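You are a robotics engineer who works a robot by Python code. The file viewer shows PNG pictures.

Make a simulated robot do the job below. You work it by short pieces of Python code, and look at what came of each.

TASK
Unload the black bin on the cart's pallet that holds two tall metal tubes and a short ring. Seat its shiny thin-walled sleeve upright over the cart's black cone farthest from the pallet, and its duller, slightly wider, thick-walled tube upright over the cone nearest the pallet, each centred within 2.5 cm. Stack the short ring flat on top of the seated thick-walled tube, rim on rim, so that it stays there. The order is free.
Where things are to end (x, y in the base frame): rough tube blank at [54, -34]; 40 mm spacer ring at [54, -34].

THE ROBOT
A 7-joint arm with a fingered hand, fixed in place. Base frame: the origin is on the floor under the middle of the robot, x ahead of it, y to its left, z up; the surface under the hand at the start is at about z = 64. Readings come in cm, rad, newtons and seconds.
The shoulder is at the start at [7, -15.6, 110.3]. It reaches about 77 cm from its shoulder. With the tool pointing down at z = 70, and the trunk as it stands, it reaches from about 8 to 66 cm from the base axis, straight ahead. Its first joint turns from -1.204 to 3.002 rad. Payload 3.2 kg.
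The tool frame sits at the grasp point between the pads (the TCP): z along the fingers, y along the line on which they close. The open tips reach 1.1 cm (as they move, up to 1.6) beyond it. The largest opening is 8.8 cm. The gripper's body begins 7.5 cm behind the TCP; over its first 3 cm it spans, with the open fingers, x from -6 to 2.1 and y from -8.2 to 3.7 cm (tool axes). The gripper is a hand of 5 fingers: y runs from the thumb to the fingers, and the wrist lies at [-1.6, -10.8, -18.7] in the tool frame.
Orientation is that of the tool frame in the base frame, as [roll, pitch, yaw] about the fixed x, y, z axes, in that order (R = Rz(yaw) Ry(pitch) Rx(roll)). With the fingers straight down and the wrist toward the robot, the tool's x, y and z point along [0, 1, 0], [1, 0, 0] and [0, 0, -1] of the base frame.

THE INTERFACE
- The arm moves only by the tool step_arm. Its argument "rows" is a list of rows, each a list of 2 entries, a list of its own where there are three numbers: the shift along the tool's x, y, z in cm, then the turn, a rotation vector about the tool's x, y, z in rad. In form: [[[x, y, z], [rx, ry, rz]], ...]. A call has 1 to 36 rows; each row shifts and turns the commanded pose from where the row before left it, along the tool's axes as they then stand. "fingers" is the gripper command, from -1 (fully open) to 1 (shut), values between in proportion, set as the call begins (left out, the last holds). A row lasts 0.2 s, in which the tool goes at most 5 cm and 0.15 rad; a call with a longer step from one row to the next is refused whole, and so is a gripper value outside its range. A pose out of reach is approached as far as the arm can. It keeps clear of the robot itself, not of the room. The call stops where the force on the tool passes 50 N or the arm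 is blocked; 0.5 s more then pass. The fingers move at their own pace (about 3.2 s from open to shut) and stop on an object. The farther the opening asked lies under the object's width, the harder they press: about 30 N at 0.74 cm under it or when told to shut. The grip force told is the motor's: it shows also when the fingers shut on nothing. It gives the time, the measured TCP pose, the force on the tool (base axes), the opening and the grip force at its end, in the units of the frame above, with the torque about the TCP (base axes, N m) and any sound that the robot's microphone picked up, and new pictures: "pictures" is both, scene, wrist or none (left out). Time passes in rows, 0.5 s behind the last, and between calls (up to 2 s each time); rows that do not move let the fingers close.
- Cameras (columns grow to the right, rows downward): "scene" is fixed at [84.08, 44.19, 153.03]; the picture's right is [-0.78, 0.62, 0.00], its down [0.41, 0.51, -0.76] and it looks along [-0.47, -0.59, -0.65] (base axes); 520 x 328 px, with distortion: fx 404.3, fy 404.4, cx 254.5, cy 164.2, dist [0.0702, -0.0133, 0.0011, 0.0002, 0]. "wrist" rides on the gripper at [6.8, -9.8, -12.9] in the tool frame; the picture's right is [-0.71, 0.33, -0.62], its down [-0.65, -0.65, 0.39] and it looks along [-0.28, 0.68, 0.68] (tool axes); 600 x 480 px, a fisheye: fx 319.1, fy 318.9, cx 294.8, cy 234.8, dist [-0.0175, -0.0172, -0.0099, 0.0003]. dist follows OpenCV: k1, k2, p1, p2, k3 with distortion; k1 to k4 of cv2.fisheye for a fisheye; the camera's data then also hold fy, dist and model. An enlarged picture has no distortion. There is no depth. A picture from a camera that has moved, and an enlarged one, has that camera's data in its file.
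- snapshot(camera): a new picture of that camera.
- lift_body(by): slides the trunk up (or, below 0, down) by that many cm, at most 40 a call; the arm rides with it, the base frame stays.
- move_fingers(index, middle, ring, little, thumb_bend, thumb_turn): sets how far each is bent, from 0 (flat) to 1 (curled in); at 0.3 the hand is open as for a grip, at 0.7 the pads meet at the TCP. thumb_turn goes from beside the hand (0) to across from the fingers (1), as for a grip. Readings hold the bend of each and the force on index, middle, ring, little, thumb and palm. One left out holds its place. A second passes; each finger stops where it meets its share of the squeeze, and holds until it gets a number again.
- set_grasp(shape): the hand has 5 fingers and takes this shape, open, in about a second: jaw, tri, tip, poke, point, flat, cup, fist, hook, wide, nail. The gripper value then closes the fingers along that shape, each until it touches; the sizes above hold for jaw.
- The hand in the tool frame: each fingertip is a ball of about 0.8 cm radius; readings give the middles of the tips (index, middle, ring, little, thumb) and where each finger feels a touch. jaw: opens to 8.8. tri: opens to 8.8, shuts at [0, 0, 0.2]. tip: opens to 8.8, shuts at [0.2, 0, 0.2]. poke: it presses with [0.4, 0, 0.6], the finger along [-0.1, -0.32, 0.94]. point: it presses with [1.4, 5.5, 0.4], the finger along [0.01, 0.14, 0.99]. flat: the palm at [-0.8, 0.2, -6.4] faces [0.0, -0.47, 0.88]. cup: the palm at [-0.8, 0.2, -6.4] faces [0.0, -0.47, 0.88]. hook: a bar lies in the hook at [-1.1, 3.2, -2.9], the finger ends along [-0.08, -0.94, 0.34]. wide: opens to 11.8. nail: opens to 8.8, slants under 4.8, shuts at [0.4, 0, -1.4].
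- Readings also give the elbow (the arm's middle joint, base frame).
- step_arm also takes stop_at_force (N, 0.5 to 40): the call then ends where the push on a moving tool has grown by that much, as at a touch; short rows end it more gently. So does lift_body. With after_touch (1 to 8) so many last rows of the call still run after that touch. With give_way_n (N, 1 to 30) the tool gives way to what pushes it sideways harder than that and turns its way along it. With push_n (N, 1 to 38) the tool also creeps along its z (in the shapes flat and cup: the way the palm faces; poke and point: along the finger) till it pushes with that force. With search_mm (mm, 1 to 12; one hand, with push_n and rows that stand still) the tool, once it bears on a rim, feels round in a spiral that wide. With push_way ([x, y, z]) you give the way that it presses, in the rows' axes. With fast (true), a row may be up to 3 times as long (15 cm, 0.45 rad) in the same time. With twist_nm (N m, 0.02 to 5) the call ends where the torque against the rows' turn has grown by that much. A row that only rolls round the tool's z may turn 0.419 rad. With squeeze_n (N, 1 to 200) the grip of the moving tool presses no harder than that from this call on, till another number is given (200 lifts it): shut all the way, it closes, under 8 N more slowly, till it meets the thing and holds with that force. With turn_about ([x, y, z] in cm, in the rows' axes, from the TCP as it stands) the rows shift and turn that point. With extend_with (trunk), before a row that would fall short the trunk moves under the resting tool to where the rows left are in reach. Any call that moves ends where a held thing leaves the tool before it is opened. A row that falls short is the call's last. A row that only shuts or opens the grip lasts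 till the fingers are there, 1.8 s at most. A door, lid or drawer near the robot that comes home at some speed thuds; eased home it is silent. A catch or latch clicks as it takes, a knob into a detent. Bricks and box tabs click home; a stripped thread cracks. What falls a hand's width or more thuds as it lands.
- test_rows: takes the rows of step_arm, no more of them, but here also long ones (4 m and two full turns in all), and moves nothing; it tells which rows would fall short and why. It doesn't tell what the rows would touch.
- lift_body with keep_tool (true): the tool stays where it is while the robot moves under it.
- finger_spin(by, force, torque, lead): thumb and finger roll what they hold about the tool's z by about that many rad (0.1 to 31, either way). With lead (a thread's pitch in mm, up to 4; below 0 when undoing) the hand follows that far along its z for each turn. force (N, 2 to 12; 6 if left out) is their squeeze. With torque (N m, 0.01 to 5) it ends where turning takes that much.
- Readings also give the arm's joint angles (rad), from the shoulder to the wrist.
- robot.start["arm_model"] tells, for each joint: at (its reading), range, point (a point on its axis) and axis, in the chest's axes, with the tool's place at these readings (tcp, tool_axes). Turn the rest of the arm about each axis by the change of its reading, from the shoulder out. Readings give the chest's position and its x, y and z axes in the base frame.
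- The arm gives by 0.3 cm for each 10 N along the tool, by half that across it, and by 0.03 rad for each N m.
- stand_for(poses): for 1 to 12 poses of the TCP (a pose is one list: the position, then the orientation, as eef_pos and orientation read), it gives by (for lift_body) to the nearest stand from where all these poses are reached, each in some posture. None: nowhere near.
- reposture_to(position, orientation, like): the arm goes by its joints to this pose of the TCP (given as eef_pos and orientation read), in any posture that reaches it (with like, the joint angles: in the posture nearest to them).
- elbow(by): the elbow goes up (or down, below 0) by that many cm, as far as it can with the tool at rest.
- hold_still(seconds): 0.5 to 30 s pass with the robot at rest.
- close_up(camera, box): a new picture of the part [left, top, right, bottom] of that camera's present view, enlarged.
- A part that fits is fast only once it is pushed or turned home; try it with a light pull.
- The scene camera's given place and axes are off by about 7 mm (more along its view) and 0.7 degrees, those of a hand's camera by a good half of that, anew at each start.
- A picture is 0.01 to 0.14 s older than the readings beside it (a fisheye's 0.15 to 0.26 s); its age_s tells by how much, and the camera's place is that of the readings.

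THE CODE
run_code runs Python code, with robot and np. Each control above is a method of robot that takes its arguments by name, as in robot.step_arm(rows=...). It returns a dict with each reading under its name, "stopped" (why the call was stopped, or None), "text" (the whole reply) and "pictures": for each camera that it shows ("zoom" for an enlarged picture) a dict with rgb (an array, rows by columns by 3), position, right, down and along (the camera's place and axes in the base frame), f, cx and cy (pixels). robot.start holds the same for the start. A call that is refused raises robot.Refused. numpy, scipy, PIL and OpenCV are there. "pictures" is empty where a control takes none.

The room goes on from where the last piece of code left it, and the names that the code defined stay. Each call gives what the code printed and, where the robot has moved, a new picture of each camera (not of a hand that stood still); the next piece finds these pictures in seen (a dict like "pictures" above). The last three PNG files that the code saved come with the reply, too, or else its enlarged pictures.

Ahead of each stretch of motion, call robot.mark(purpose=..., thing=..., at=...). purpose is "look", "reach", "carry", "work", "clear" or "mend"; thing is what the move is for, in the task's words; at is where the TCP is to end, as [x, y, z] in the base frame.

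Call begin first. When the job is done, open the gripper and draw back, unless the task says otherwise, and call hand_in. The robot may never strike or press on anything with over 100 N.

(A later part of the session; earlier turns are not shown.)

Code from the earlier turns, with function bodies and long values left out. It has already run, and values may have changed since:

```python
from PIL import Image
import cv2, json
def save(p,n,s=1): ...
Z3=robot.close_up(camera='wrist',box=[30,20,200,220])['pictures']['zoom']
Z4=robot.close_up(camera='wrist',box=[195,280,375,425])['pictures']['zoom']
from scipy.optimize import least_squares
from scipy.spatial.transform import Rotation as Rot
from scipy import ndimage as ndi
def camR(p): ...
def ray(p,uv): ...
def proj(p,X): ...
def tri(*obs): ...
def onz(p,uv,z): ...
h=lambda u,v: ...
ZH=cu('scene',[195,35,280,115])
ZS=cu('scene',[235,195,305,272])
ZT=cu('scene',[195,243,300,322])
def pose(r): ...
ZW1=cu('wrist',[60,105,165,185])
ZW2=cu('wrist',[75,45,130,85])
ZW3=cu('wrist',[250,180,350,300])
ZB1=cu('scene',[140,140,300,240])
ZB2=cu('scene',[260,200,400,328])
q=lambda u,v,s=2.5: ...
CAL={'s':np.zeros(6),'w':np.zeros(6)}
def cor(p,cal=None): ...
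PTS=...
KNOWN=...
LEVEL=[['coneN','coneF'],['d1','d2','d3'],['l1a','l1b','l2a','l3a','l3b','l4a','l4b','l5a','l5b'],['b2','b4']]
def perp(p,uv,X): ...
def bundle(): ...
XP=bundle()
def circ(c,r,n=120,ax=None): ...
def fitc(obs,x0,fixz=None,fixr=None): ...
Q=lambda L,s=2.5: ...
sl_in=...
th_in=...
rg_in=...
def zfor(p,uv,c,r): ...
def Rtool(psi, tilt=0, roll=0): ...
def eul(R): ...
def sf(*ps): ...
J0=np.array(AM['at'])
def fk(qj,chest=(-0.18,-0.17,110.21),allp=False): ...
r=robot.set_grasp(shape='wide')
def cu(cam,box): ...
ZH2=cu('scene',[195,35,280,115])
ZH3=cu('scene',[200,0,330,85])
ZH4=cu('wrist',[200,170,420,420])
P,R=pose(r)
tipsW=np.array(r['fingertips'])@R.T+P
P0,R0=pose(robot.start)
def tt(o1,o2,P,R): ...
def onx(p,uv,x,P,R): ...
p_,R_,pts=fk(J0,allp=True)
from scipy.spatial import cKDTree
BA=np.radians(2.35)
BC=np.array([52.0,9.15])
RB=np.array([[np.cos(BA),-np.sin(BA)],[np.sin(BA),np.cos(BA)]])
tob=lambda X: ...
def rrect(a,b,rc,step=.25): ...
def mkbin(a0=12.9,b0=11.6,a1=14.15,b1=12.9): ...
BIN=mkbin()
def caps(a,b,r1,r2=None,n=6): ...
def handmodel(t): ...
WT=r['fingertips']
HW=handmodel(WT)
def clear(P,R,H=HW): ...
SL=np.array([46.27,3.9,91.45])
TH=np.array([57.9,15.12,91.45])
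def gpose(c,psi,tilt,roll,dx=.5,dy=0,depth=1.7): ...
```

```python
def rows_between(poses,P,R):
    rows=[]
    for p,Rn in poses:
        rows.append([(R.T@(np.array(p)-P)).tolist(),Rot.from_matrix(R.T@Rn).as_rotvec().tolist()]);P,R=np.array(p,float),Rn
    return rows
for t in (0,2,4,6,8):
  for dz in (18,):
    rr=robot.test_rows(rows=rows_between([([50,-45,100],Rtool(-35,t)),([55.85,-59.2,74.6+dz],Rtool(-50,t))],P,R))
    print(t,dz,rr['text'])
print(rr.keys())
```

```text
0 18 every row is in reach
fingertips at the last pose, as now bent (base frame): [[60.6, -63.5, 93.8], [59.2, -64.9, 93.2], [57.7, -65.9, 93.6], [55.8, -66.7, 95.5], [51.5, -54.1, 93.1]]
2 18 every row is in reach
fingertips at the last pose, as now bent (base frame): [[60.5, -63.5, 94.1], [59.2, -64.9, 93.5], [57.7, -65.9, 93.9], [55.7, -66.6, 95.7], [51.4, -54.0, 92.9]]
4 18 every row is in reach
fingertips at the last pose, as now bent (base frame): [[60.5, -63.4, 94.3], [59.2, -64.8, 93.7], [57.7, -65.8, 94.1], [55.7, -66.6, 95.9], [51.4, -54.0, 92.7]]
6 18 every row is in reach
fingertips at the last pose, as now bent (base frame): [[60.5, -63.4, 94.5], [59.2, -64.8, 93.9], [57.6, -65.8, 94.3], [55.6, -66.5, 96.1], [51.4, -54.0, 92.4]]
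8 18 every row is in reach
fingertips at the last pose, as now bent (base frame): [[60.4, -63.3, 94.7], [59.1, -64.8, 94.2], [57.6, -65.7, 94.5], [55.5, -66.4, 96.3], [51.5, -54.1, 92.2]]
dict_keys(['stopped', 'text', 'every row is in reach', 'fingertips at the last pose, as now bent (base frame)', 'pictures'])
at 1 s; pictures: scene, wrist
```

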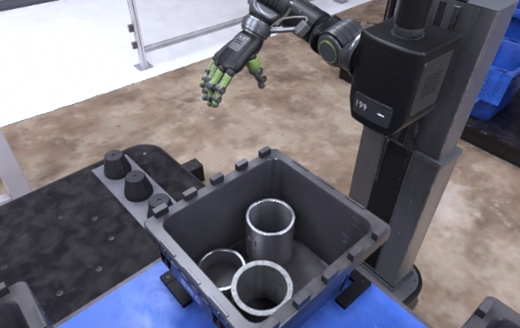

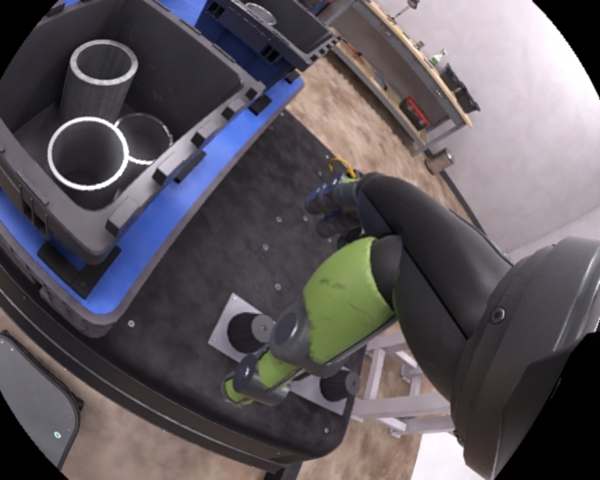

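```python
from scipy.interpolate import PchipInterpolator
from scipy.spatial.transform import Slerp
def path(P,R,wps,v=4.0,w=.12,blend=4.0,ease=True,n=None):
    ps=np.array([P]+[np.array(p,float) for p,_ in wps]);Rs=Rot.from_matrix([R]+[r_ for _,r_ in wps])
    ang=np.array([(Rs[i].inv()*Rs[i+1]).magnitude() for i in range(len(wps))])
    L=np.maximum(np.maximum(np.linalg.norm(np.diff(ps,axis=0),axis=1),ang*v/w),1e-4);s=np.r_[0,np.cumsum(L)]
    ds=.05;ss=np.linspace(0,s[-1],max(int(s[-1]/ds),20))
    pp=np.c_[[np.interp(ss,s,ps[:,k]) for k in range(3)]].T
    rv=(Rs[0].inv()*Slerp(s,Rs)(ss)).as_rotvec()
    X=np.c_[pp,rv]
    k=min(int(blend/ds),len(ss)-1)
    if len(wps)>1 and k>1:
        Xp=np.r_[2*X[0]-X[k:0:-1],X,2*X[-1]-X[-2:-k-2:-1]]
        X=ndi.uniform_filter1d(Xp,2*k+1,axis=0)[k:-k]
    if n is None: n=int(np.ceil(s[-1]/v))+(3 if ease else 0)
    wt=np.ones(n)
    if ease:
        i=np.arange(n);wt=np.minimum(1,np.minimum(i+1,n-i)/4.)
    u=np.cumsum(wt)/wt.sum()*s[-1]
    Y=np.c_[[np.interp(u,ss,X[:,j]) for j in range(6)]].T
    return [(y[:3],(Rs[0]*Rot.from_rotvec(y[3:])).as_matrix()) for y in Y]
CMD=[P.copy(),R.copy()]
def show(r):
    print(r['stopped']);print('\n'.join(l for l in r['text'].split('\n') if not l.startswith(('chest axes','shape'))))
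def go(wps,v=4.0,w=.12,blend=4.0,ease=True,n=None,test=False,tail=0,**kw):
    global last
    ps=path(CMD[0],CMD[1],wps,v,w,blend,ease,n);rows=rows_between(ps,*CMD)+[[[0,0,0],[0,0,0]]]*tail
    if test:
        print(len(rows),robot.test_rows(rows=rows)['text']);return ps
    last=robot.step_arm(rows=rows,**kw);show(last)
    if last['stopped']: CMD[:]=pose(last)
    else: CMD[:]=[ps[-1][0].copy(),ps[-1][1].copy()]
    Pm,Rm=pose(last);print('meas-cmd',Pm-CMD[0],Rot.from_matrix(Rm@CMD[1].T).as_rotvec())
    return last
for psi in (25,30,35): print(psi,clear(*gpose(SL,psi,5,5,depth=1.6)))
GS=gpose(SL,32,5,5,depth=1.6)
wp=[(GS[0]+[0,0,15.5],GS[1]),(GS[0]+[0,0,5],GS[1])]
ps=go(wp,test=True)
print([min(clear(*p).values()) for p in ps])
if min(min(clear(*p).values()) for p in ps)>.5:
    robot.mark(purpose='reach',thing='shiny thin-walled sleeve',at=GS[0].tolist())
    go(wp)
```

```text
25 {'idx': 8.3, 'mid': 6.6, 'rng': 4.6, 'lit': 2.5, 'thumb': 0.3, 'palm': 0.9, 'wring': 0.9, 'wrist': 2.1, 'cam': 2.8}
30 {'idx': 8.1, 'mid': 6.8, 'rng': 4.8, 'lit': 2.8, 'thumb': 0.5, 'palm': 0.7, 'wring': 0.7, 'wrist': 1.8, 'cam': 2.8}
35 {'idx': 8.0, 'mid': 7.0, 'rng': 5.1, 'lit': 3.2, 'thumb': 0.8, 'palm': 0.5, 'wring': 0.3, 'wrist': 1.6, 'cam': 2.9}
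12 every row is in reach
fingertips at the last pose, as now bent (base frame): [[50.9, 8.3, 96.7], [52.1, 6.9, 95.9], [52.8, 5.2, 96.2], [53.4, 3.0, 97.8], [40.3, 0.7, 94.8]]
[10.9, 9.6, 8.1, 6.7, 5.9, 5.5, 6.0, 4.5, 1.9, 1.2, 1.1, 1.0]
None
clock: 4.4
eef_pos: [45.95, 4.24, 94.91]
orientation: [3.056, -0.087, 2.138]
wrist_force: [-0.1, 0.0, 0.1]
moment: [0.0, -0.01, -0.02]
gripper_width: 11.74
finger_force: 0.0
bend: [0.2, 0.2, 0.19, 0.08, 0.0, 0.97]
finger forces: [0.1, 0.0, 0.1, 0.0, 0.0, 0.0]
fingertips: [[0.91, 6.5, -1.09], [-1.01, 6.72, -0.58], [-2.81, 6.6, -1.05], [-4.91, 5.89, -2.99], [0.1, -6.82, -0.44]]
joint angles: [2.274, 0.723, 0.935, 2.128, 1.375, 0.628, -2.135]
elbow: [23.27, -30.43, 121.68]
joints allow a turn about the tool's z of: [6.109, -0.175]
trunk travel left (down, up): [-72.9, 11.1]
chest position: [-0.01, -0.06, 110.22]
meas-cmd [-0.055 -0.084  0.06 ] [-0.001  0.002  0.001]
at 4 s; pictures: scene, wrist
```

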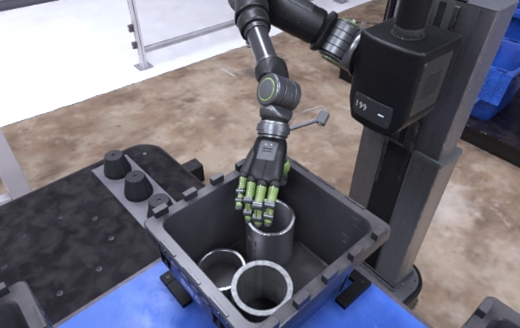

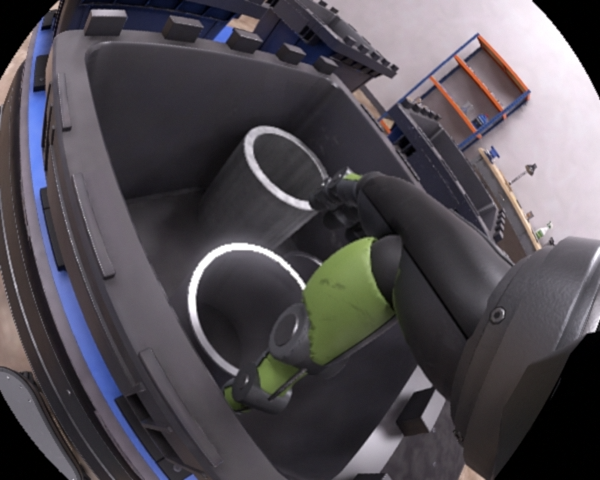

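```python
W1=dict(seen['wrist']);W1['cam']='w'
def overlay(p,circles,name,s=2,pts=()):
    im=cv2.resize(np.asarray(p['rgb']).astype(np.uint8),None,fx=s,fy=s,interpolation=cv2.INTER_CUBIC).copy();pc=cor(p)
    for c in circles:
        for u in proj(pc,circ(*c)): 
            if np.all(np.abs(u)<1e4): cv2.circle(im,tuple(int(round(x)) for x in (u+.5)*s-.5),1,(255,0,0),-1)
    for X in pts:
        u=proj(pc,X)[0];cv2.drawMarker(im,tuple(int(round(x)) for x in (u+.5)*s-.5),(255,255,0),cv2.MARKER_CROSS,10,1)
    Image.fromarray(im).save(name)
ZA1=cu('wrist',[170,110,350,390]);ZA2=cu('wrist',[160,5,345,130]);ZA3=cu('scene',[225,165,305,250])
P1,R1=pose(last);tips1=np.array(last['fingertips'])@R1.T+P1
overlay(ZA1,[(sl_in[0][:3],4.355),(sl_in[0][:3],4.98),(th_in[0][:3],4.35),(th_in[0][:3],5.36)],'a.png',2,tips1)
overlay(ZA2,[],'b.png',2,[XP[k] for k in ('l3a','l3b','l4a','l4b','b4','l5a','l5b')])
overlay(ZA3,[(sl_in[0][:3],4.355),(sl_in[0][:3],4.98)],'c.png',2.5,tips1)
```

```text
at 4 s; pictures: a.png, b.png, c.png
```

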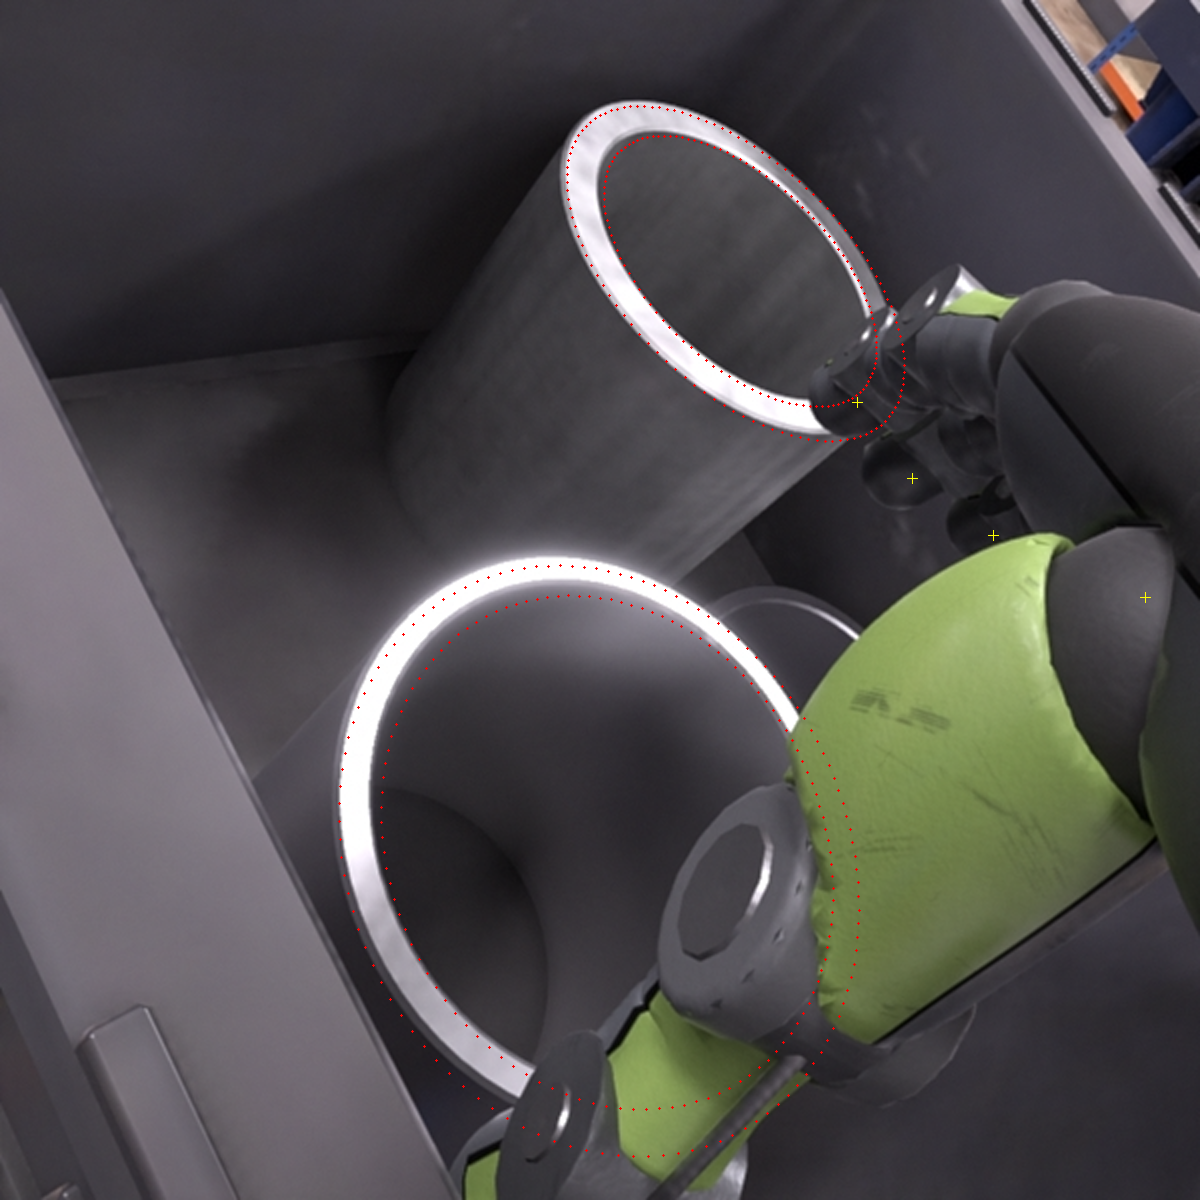

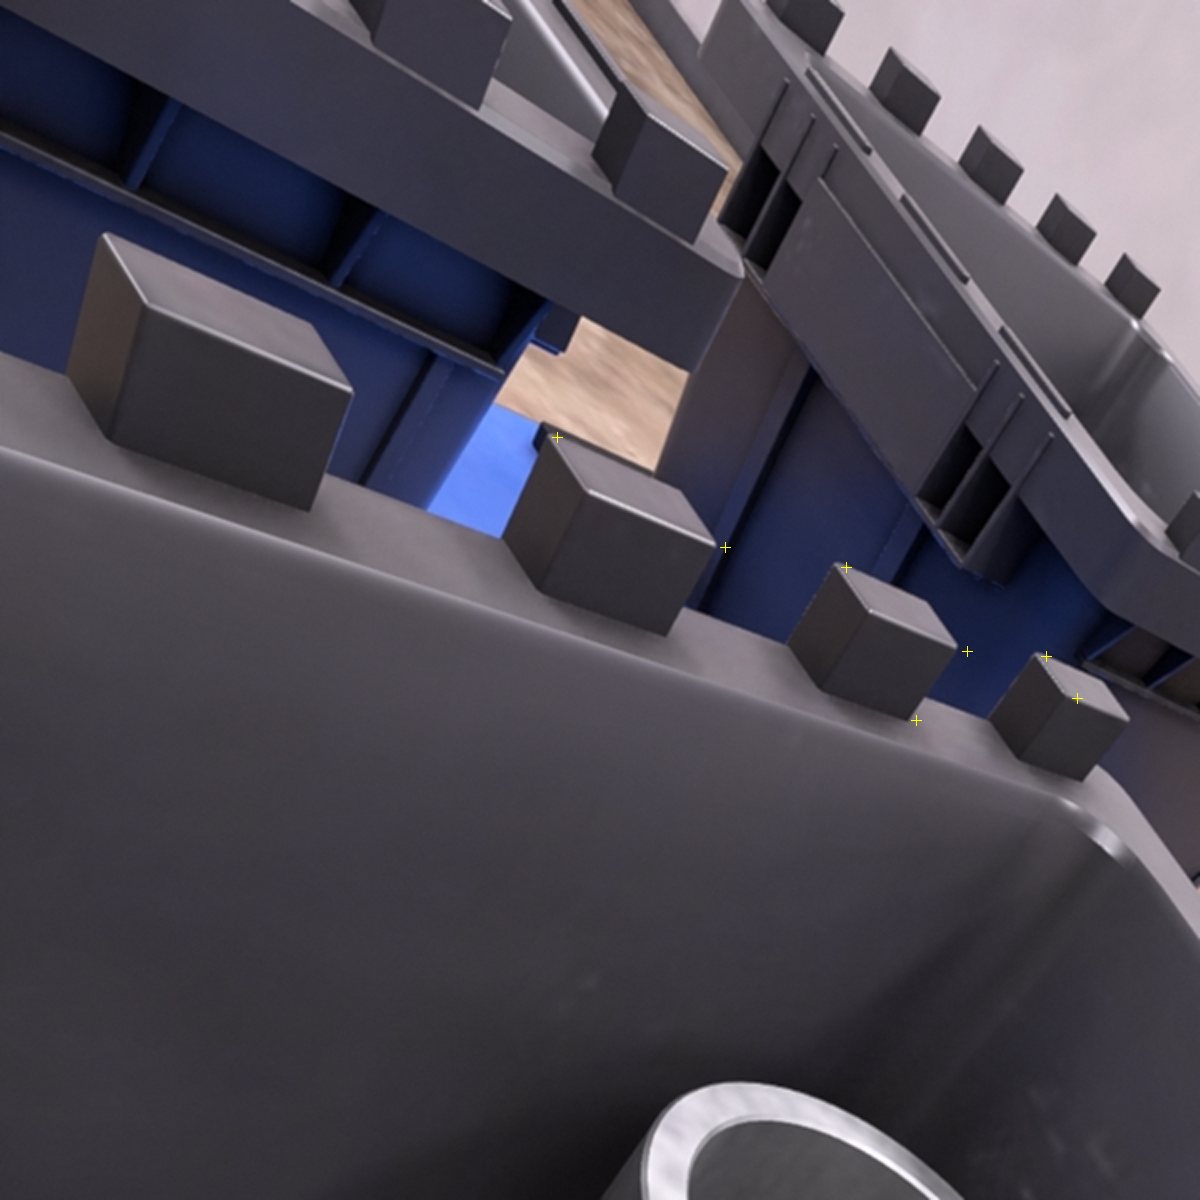

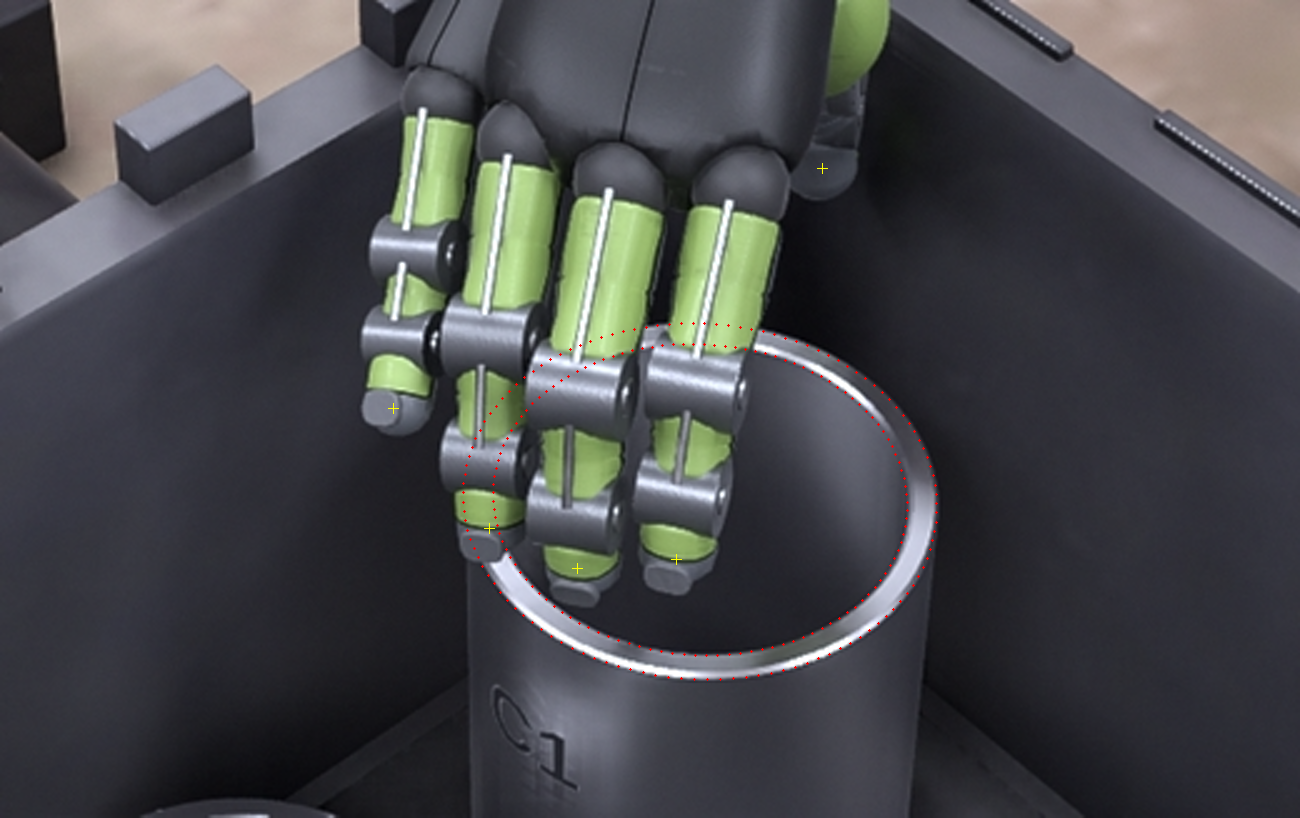

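```python
for k,uv in dict(l3a=(549,435),l3b=(716,544),l4a=(837,563),l4b=(957,647),b4=(909,720),l5a=(1037,654),l5b=(1069,696)).items(): PTS[k].append((ZA2,h(*uv)))
KNOWN+=[(ZA3,q(399,402),tips1[3],.1),(ZA3,q(679,553),tips1[0],.1),(ZA3,q(583,565),tips1[1],.1),(ZA3,q(820,163),tips1[4],.1),(ZA1,h(850,397),tips1[0],.1),(ZA1,h(904,470),tips1[1],.1)]
CIR={'sl':([(ZS,Q([(650,61),(420,228),(888,235),(655,404)])),(ZW1,Q([(310,417),(831,780),(545,974),(2,620),(185,870),(640,960)],2)),(ZA1,Q([(565,586),(376,790),(793,734),(536,1072)],2))],sl_in[0]),
'th':([(ZT,Q([(797,229),(535,460),(1064,460),(800,696),(622,632),(972,640)])),(ZW2,Q([(345,254),(140,390),(950,944),(1155,800),(700,345)],2)),(ZA1,Q([(660,132),(600,190),(810,401)],2))],th_in[0]),
'rg':([(ZT,Q([(380,79),(146,250),(602,230),(380,466),(472,446)])),(ZW1,Q([(890,455),(730,535),(1195,645),(880,779),(1060,828)],2)),(ZA1,Q([(778,602),(856,638)],2))],rg_in[0])}
XC={}
def bundle():
    names=list(PTS);cn=list(CIR);n3=12+3*len(names)
    x0=np.r_[CAL['s'],CAL['w'],np.concatenate([tri(*[(cor(p),uv) for p,uv in PTS[n]])[0] for n in names]),np.concatenate([CIR[c][1] for c in cn])]
    def f(x):
        cal={'s':x[:6],'w':x[6:12]};X=dict(zip(names,x[12:n3].reshape(-1,3)));r=[];cache={}
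        def C(p):
            if id(p) not in cache: cache[id(p)]=cor(p,cal)
            return cache[id(p)]
        r+=list(x[:6]/[.6,.6,1,.01,.01,.01]);r+=list(x[6:12]/[.35,.35,.45,.006,.006,.006])
        for n in names:
            for p,uv in PTS[n]: r+=list(perp(C(p),uv,X[n])/.08)
        for p,uv,K,s in KNOWN: r+=list(perp(C(p),uv,K)/s)
        for g in LEVEL:
            zs=np.array([X[n][2] for n in g]);r+=list((zs-zs.mean())/.06)
        for c,y in zip(cn,x[n3:].reshape(-1,4)):
            for p,uv in CIR[c][0]: r+=list((np.linalg.norm(onz(C(p),uv,y[2])[:,:2]-y[:2],axis=1)-y[3])/.08)
        return np.array(r)
    s=least_squares(f,x0,loss='soft_l1',f_scale=2,max_nfev=15)
    CAL['s'],CAL['w']=s.x[:6],s.x[6:12]
    sd=np.sqrt(np.diag(np.linalg.inv(s.jac.T@s.jac)))
    print('cost',s.cost,CAL,sd[:12])
    out={}
    for i,n in enumerate(names):
        out[n]=s.x[12+3*i:15+3*i]
        if n in('coneN','coneF','d1','l1a','l5a','b2','b4'):print(n,out[n],sd[12+3*i:15+3*i],tri(*[(cor(p),uv) for p,uv in PTS[n]])[1])
    for c,y in zip(cn,s.x[n3:].reshape(-1,4)): XC[c]=y;print(c,y)
    print(np.array([np.linalg.norm(perp(cor(p),uv,K)) for p,uv,K,s_ in KNOWN]))
    return out
XP=bundle()
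```

```text
cost 15.404692270557277 {'s': array([ 0.294,  0.051, -0.849, -0.002,  0.014,  0.005]), 'w': array([ 0.479, -0.099, -0.477, -0.007,  0.006, -0.003])} [0.209 0.229 0.22  0.003 0.003 0.002 0.063 0.08  0.084 0.003 0.002 0.001]
coneN [ 54.463 -33.318  71.382] [0.147 0.163 0.206] [0.01 0.01]
coneF [ 55.828 -59.748  71.379] [0.185 0.271 0.214] [0.02 0.02]
d1 [ 85.635 -27.602  64.119] [0.199 0.178 0.217] [0. 0.]
l1a [41.156 -5.1   99.477] [0.077 0.077 0.071] [0.01 0.01]
b2 [44.931 -4.98  97.971] [0.078 0.077 0.081] [0. 0.]
b4 [59.356 23.697 97.963] [0.101 0.095 0.076] [0.02 0.03 0.03]
l5a [63.08 24.93 99.51] [0.108 0.1   0.072] [0.04 0.04 0.04]
sl [46.333  3.945 91.276  4.413]
th [58.053 15.244 91.271  4.383]
rg [58.83   3.675 84.228  4.403]
[0.129 0.037 0.141 0.095 0.062 0.131 0.073 0.057 0.123 0.032 0.055 0.082]
at 4 s; pictures: none, as the robot has not moved
```

```python
SL=np.array([46.35,3.97,91.35]);TH=np.array([58.05,15.24,91.35]);RG=np.array([58.83,3.68,84.35])
BC=np.array([52.08,9.25]);BIN=mkbin(12.85,11.45,14.2,13.0)
GS=gpose(SL,32,5,5,dy=.1,depth=1.6);print(clear(*GS))
robot.mark(purpose='reach',thing='shiny thin-walled sleeve',at=GS[0].tolist())
go([GS],v=1.2,stop_at_force=6)
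if not last['stopped']:
    last=robot.step_arm(rows=[[[0,0,0],[0,0,0]]]*4,fingers=1);show(last)
```

```text
{'idx': 8.2, 'mid': 6.9, 'rng': 5.0, 'lit': 3.1, 'thumb': 0.7, 'palm': 0.6, 'wring': 0.5, 'wrist': 1.6, 'cam': 2.8}
None
clock: 7.0
eef_pos: [46.0, 4.33, 89.85]
orientation: [3.056, -0.087, 2.138]
wrist_force: [0.1, -0.3, 0.6]
moment: [-0.02, 0.0, -0.01]
gripper_width: 11.74
finger_force: 0.0
bend: [0.2, 0.2, 0.19, 0.08, 0.0, 0.97]
finger forces: [0.0, 0.1, 0.0, 0.0, 0.1, 0.0]
fingertips: [[0.91, 6.5, -1.09], [-1.01, 6.72, -0.58], [-2.81, 6.6, -1.05], [-4.91, 5.89, -2.99], [0.1, -6.82, -0.44]]
joint angles: [2.155, 0.679, 0.883, 2.114, 1.122, 0.571, -1.957]
elbow: [25.37, -29.49, 119.97]
joints allow a turn about the tool's z of: [6.109, -0.175]
trunk travel left (down, up): [-72.9, 11.1]
chest position: [0.0, -0.05, 110.22]
meas-cmd [-0.17  -0.117  0.1  ] [-0.001  0.002  0.001]
None
clock: 8.9
eef_pos: [46.01, 4.45, 90.02]
orientation: [3.06, -0.086, 2.137]
wrist_force: [-1.8, -3.1, 5.2]
mean force: [-0.23, -0.41, 1.78]
moment: [-0.13, 0.1, 0.06]
gripper_width: 9.29
finger_force: 29.4
bend: [0.27, 0.28, 0.29, 0.36, 0.14, 0.98]
finger forces: [18.5, 12.6, 6.9, 0.1, 41.9, 0.0]
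fingertips: [[1.02, 5.5, -0.45], [-1.04, 5.54, 0.17], [-2.72, 5.38, -0.19], [-4.51, 4.19, -1.79], [0.05, -5.47, 0.09]]
touch: [[0.95, 4.91, -0.8], [-1.07, 4.98, -0.03], [-2.75, 4.54, -1.05], -, [0.15, -4.87, -1.71]]
joint angles: [2.162, 0.677, 0.883, 2.114, 1.141, 0.572, -1.969]
elbow: [25.06, -29.47, 120.62]
joints allow a turn about the tool's z of: [6.109, -0.175]
trunk travel left (down, up): [-72.9, 11.1]
chest position: [-0.1, -0.2, 110.18]
at 9 s; pictures: scene, wrist
```

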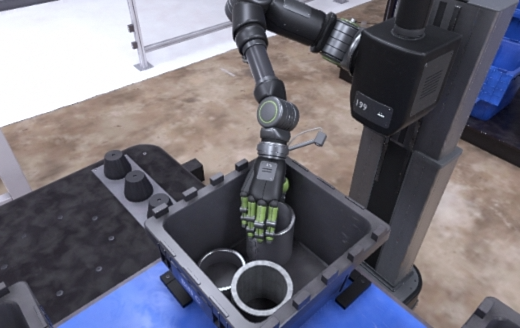

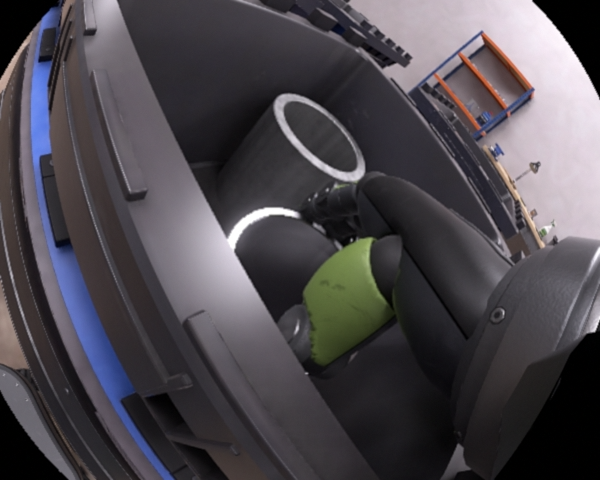

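```python
robot.mark(purpose='carry',thing='shiny thin-walled sleeve',at=[56.2,-59.4,74.4])
CMD[:]=pose(last)
go([(CMD[0]+[.3,.4,3.5],GS[1])],v=.8)
ZG1=cu('scene',[220,165,320,280]);ZG2=cu('wrist',[200,170,400,380]);save(ZG1,'a.png',2.5);save(ZG2,'b.png',2)
```

```text
None
clock: 11.0
eef_pos: [46.57, 4.87, 93.47]
orientation: [3.047, -0.088, 2.137]
wrist_force: [0.1, 0.3, -5.6]
moment: [0.01, 0.01, 0.0]
gripper_width: 8.66
finger_force: 29.7
bend: [0.27, 0.28, 0.29, 0.35, 0.33, 0.97]
finger forces: [20.8, 13.3, 6.7, 0.1, 41.3, 0.0]
fingertips: [[0.94, 5.57, -0.41], [-1.06, 5.64, 0.25], [-2.72, 5.38, -0.19], [-4.48, 4.42, -1.82], [0.0, -5.4, 0.15]]
touch: [[0.81, 5.07, -0.82], [-0.95, 5.03, -0.09], [-2.83, 4.68, -1.0], -, [0.07, -4.64, -1.64]]
joint angles: [2.244, 0.681, 0.909, 2.105, 1.295, 0.586, -2.063]
elbow: [24.18, -29.57, 121.67]
joints allow a turn about the tool's z of: [6.109, -0.175]
trunk travel left (down, up): [-72.9, 11.1]
chest position: [0.19, -0.05, 110.21]
meas-cmd [ 0.26  0.02 -0.05] [ 0.005 -0.005 -0.001]
at 11 s; pictures: scene, wrist, a.png, b.png
```

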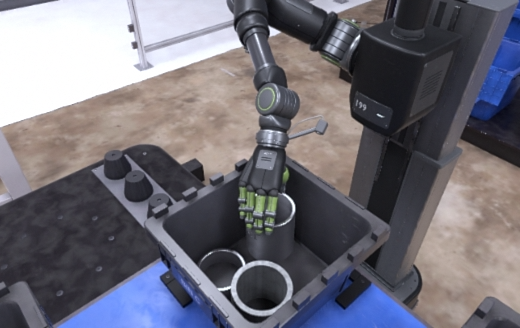

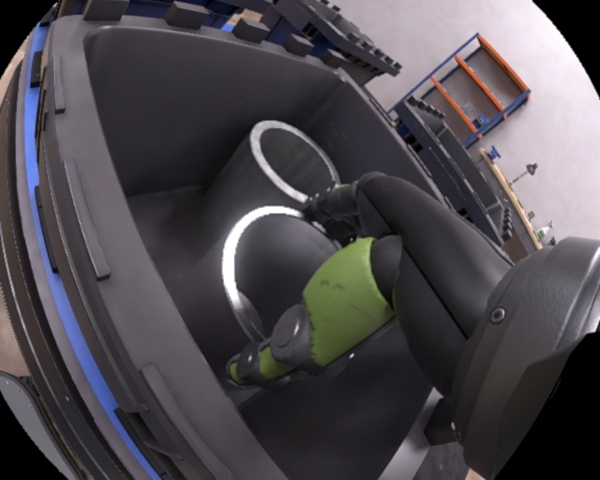

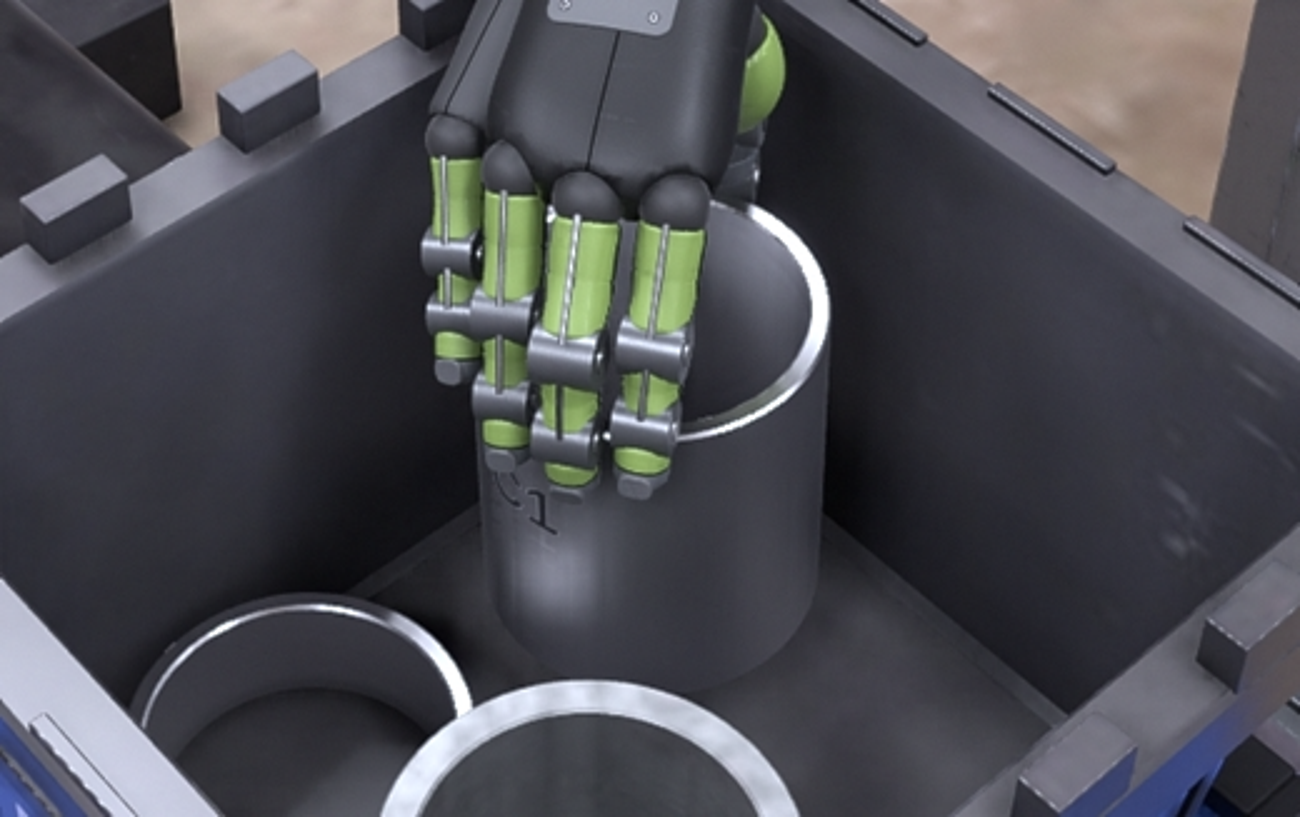

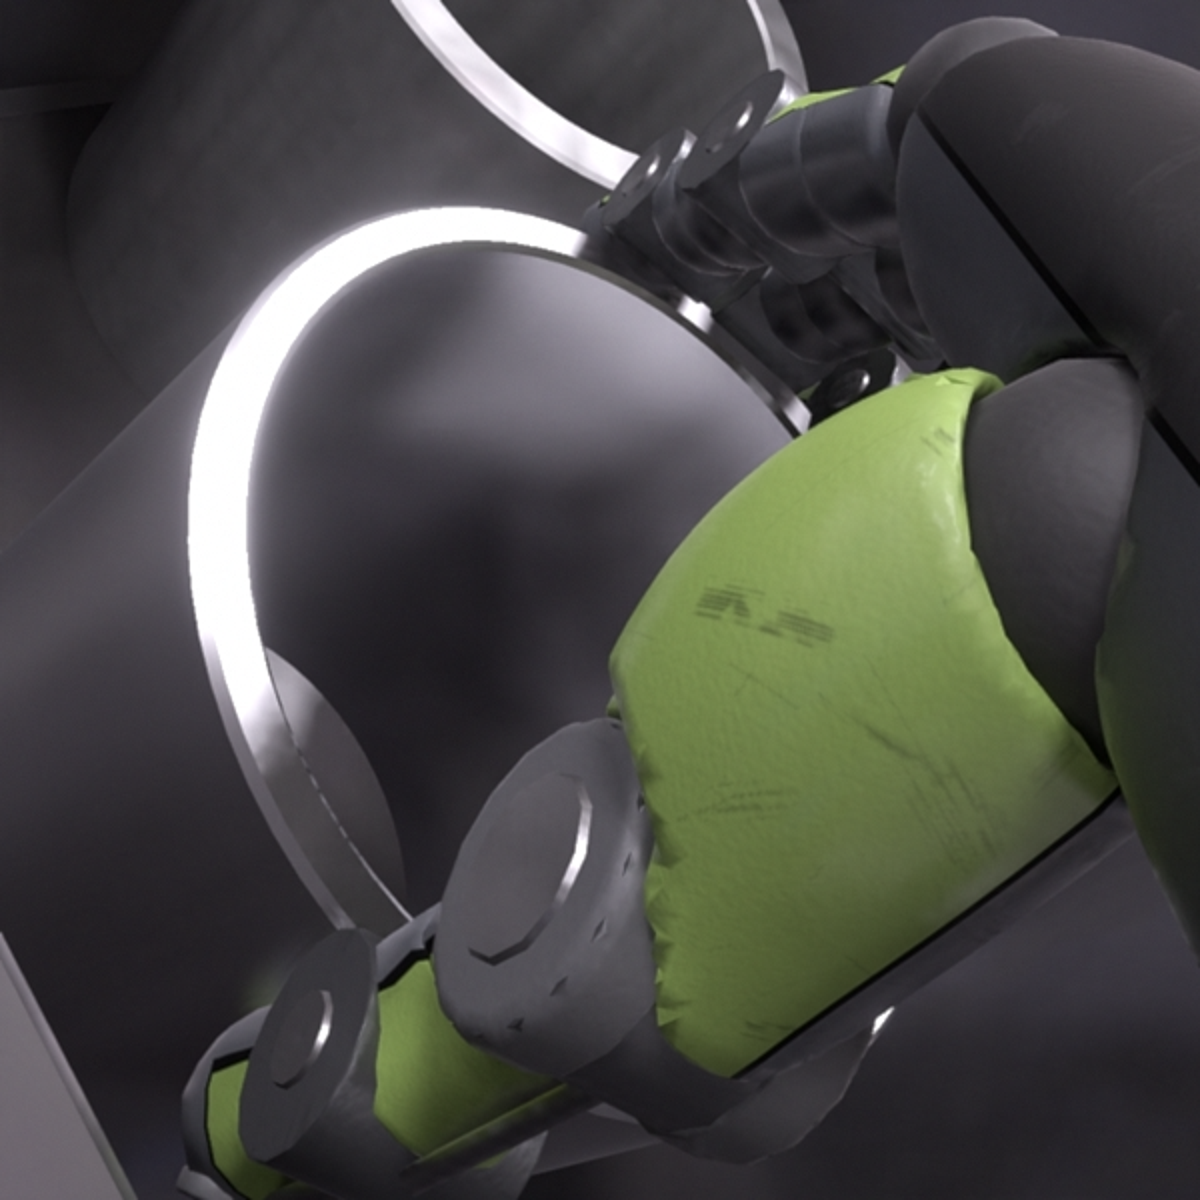

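```python
def fittube(obs,c0,H):
    # obs: (pic, uvs, radius, depth below top)
    obs=[(cor(p),ray(cor(p),uv),r_,d) for p,uv,r_,d in obs]
    def f(x):
        ax=np.array([x[3],x[4],1]);ax/=np.linalg.norm(ax);o=[]
        for p,D,r_,d in obs:
            c=x[:3]-ax*d;t=((c-p['position'])@ax)/(D@ax);X=p['position']+D*t[:,None]
            o+=list(np.linalg.norm(X-c,axis=1)-r_)
        return np.array(o)
    s=least_squares(f,np.r_[c0,0,0],loss='soft_l1',f_scale=.05);ax=np.array([s.x[3],s.x[4],1])
    return s.x[:3],ax/np.linalg.norm(ax),s.fun
c,ax,res=fittube([(ZG2,Q([(490,250),(249,520),(793,438),(412,916),(268,650)],2),4.4,.1),(ZG2,Q([(460,206),(187,535),(335,928)],2),5,.1),(ZG2,Q([(270,647),(406,895),(362,750)],2),4.4,10.9),
 (ZG1,Q([(831,315)]),5,.1),(ZG1,Q([(811,310),(685,423)]),4.4,.1),(ZG1,Q([(700,688),(785,650),(520,645)]),5,10.9)],SL+[.3,.4,3.5],11)
print(c,ax,res)
Pm,Rm=pose(last);cT=(c-Pm)@Rm;aT=ax@Rm;print(cT,aT,GS[1].T@[0,0,1])
def place_pose(top,psi,tilt,roll,cT,aT):
    R_=Rtool(psi,tilt,roll);a=R_@aT;v=np.cross(a,[0,0,1]);R_=Rot.from_rotvec(v).as_matrix()@R_
    return np.array(top)-R_@cT,R_
CF=np.array([55.83,-59.72]);CN=np.array([54.45,-33.35])
PF=place_pose([*CF,75.9],-52,5,5,cT,aT);print(PF[0],eul(PF[1]))
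w=PF[0]+PF[1]@[-1.6,-10.8,-18.7];print(np.hypot(w[0]-6.95,w[1]+15.55),w[2])
wp=[([47.2,5.6,113],GS[1]),([51,-19,113],Rtool(-5,5,5)),(PF[0]+[0,0,25],PF[1])]
ps=go(wp,v=3.6,w=.11,blend=4,test=True)
def tubeclear(P,R,cT,aT,rad,H):
    c=P+R@cT;a=R@aT
    return min(BIN.query(circ(c-a*d,rad,48,a))[0].min() for d in np.linspace(0,H,5))
print([(min(clear(*p).values()),round(tubeclear(*p,cT,aT,5,11),1)) for p in ps])
```

```text
[46.97   4.494 94.723] [ 0.006 -0.041  0.999] [ 0.004  0.037 -0.055 -0.051 -0.011 -0.022  0.041 -0.019  0.034  0.01   0.009 -0.054 -0.002 -0.003 -0.138  0.077 -0.011]
[-0.419  0.258 -1.276] [ 0.05   0.077 -0.996] [ 0.087  0.087 -0.992]
[ 56.11  -59.296  74.63 ] [3.0639887753284247, -0.049704433447908425, 0.6701677189857107]
53.3451672665575 92.33495875112533
28 every row is in reach
fingertips at the last pose, as now bent (base frame): [[60.2, -63.1, 100.1], [58.8, -64.4, 99.4], [57.3, -65.3, 99.7], [55.2, -65.5, 101.1], [52.8, -55.1, 98.7]]
[(1.3, np.float64(2.5)), (1.5, np.float64(2.8)), (1.8, np.float64(3.1)), (3.9, np.float64(3.5)), (7.0, np.float64(4.0)), (10.3, np.float64(4.5)), (12.6, np.float64(5.1)), (12.9, np.float64(4.1)), (12.4, np.float64(3.5)), (12.3, np.float64(3.7)), (12.7, np.float64(3.8)), (13.6, np.float64(3.9)), (15.0, np.float64(5.6)), (16.7, np.float64(8.4)), (18.2, np.float64(11.3)), (19.9, np.float64(14.2)), (21.9, np.float64(17.3)), (24.0, np.float64(20.5)), (26.4, np.float64(23.8)), (27.7, np.float64(27.2)), (29.0, np.float64(30.5)), (30.6, np.float64(33.8)), (32.4, np.float64(37.2)), (34.5, np.float64(40.4)), (36.8, np.float64(43.7)), (38.6, np.float64(46.2)), (39.9, np.float64(47.8)), (40.5, np.float64(48.7))]
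at 11 s; pictures: scene, wrist
```

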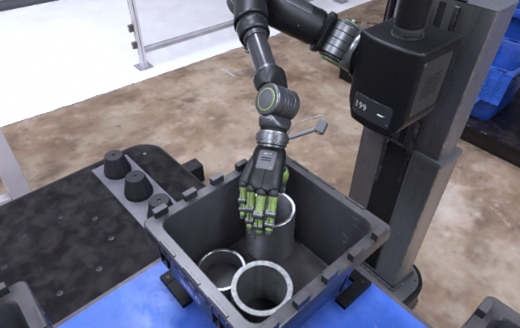

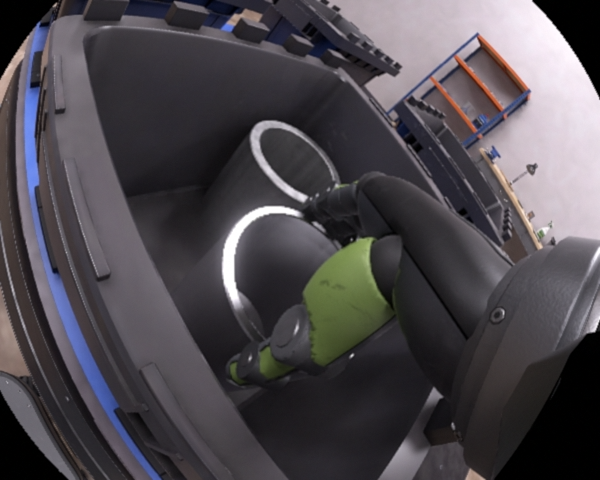

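```python
robot.mark(purpose='carry',thing='shiny thin-walled sleeve',at=PF[0].tolist())
go(wp,v=3.6,w=.11,blend=4)
def body(by,**kw):
    global last
    last=robot.lift_body(by=by,**kw);show(last)
    if not kw.get('keep_tool'): CMD[0]=CMD[0]+[0,0,by]
    Pm,Rm=pose(last);print('meas-cmd',Pm-CMD[0],Rot.from_matrix(Rm@CMD[1].T).as_rotvec())
if not last['stopped'] and last['wrist_force'][2]<-4:
    body(-16)
    ZG1=cu('scene',[65,85,165,190]);ZG2=cu('wrist',[160,190,360,400]);save(ZG1,'a.png',2.5);save(ZG2,'b.png',2)
```

```text
None
clock: 17.8
eef_pos: [56.35, -59.27, 99.2]
orientation: [3.069, -0.059, 0.673]
wrist_force: [-0.2, -0.7, -5.6]
moment: [0.02, -0.02, -0.02]
gripper_width: 8.71
finger_force: 29.8
bend: [0.27, 0.28, 0.31, 0.35, 0.33, 0.97]
finger forces: [22.0, 14.7, 8.9, 0.0, 45.1, 0.0]
fingertips: [[0.94, 5.57, -0.41], [-1.07, 5.51, 0.2], [-2.86, 5.32, -0.24], [-4.48, 4.42, -1.82], [0.0, -5.4, 0.15]]
touch: [[0.71, 5.03, -0.89], [-0.99, 5.03, -0.02], [-2.77, 4.71, -0.95], -, [0.05, -4.65, -1.63]]
joint angles: [2.121, 1.045, 0.777, 0.719, 1.642, 0.92, -2.543]
elbow: [20.29, -36.02, 115.97]
joints allow a turn about the tool's z of: [0.349, -0.175]
trunk travel left (down, up): [-72.9, 11.1]
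chest position: [0.13, -0.26, 110.24]
meas-cmd [ 0.24   0.026 -0.43 ] [ 0.01  -0.004  0.003]
None
clock: 20.3
eef_pos: [56.26, -59.3, 83.46]
orientation: [3.071, -0.058, 0.672]
wrist_force: [0.6, 0.0, -5.8]
moment: [0.01, -0.02, -0.03]
gripper_width: 8.71
finger_force: 30.2
bend: [0.27, 0.28, 0.29, 0.35, 0.33, 0.97]
finger forces: [22.5, 14.7, 8.0, 0.0, 44.5, 0.0]
fingertips: [[0.94, 5.57, -0.41], [-1.07, 5.51, 0.2], [-2.77, 5.4, -0.18], [-4.48, 4.42, -1.82], [0.0, -5.4, 0.15]]
touch: [[0.74, 5.02, -0.8], [-0.93, 5.13, 0.01], [-2.69, 4.76, -1.07], -, [0.14, -4.66, -1.59]]
joint angles: [2.114, 1.049, 0.796, 0.717, 1.63, 0.925, -2.546]
elbow: [19.86, -35.95, 100.23]
trunk travel left (down, up): [-56.9, 27.1]
chest position: [0.14, -0.23, 94.29]
meas-cmd [ 0.15  -0.004 -0.17 ] [ 0.011 -0.002  0.002]
at 20 s; pictures: scene, wrist, a.png, b.png
```

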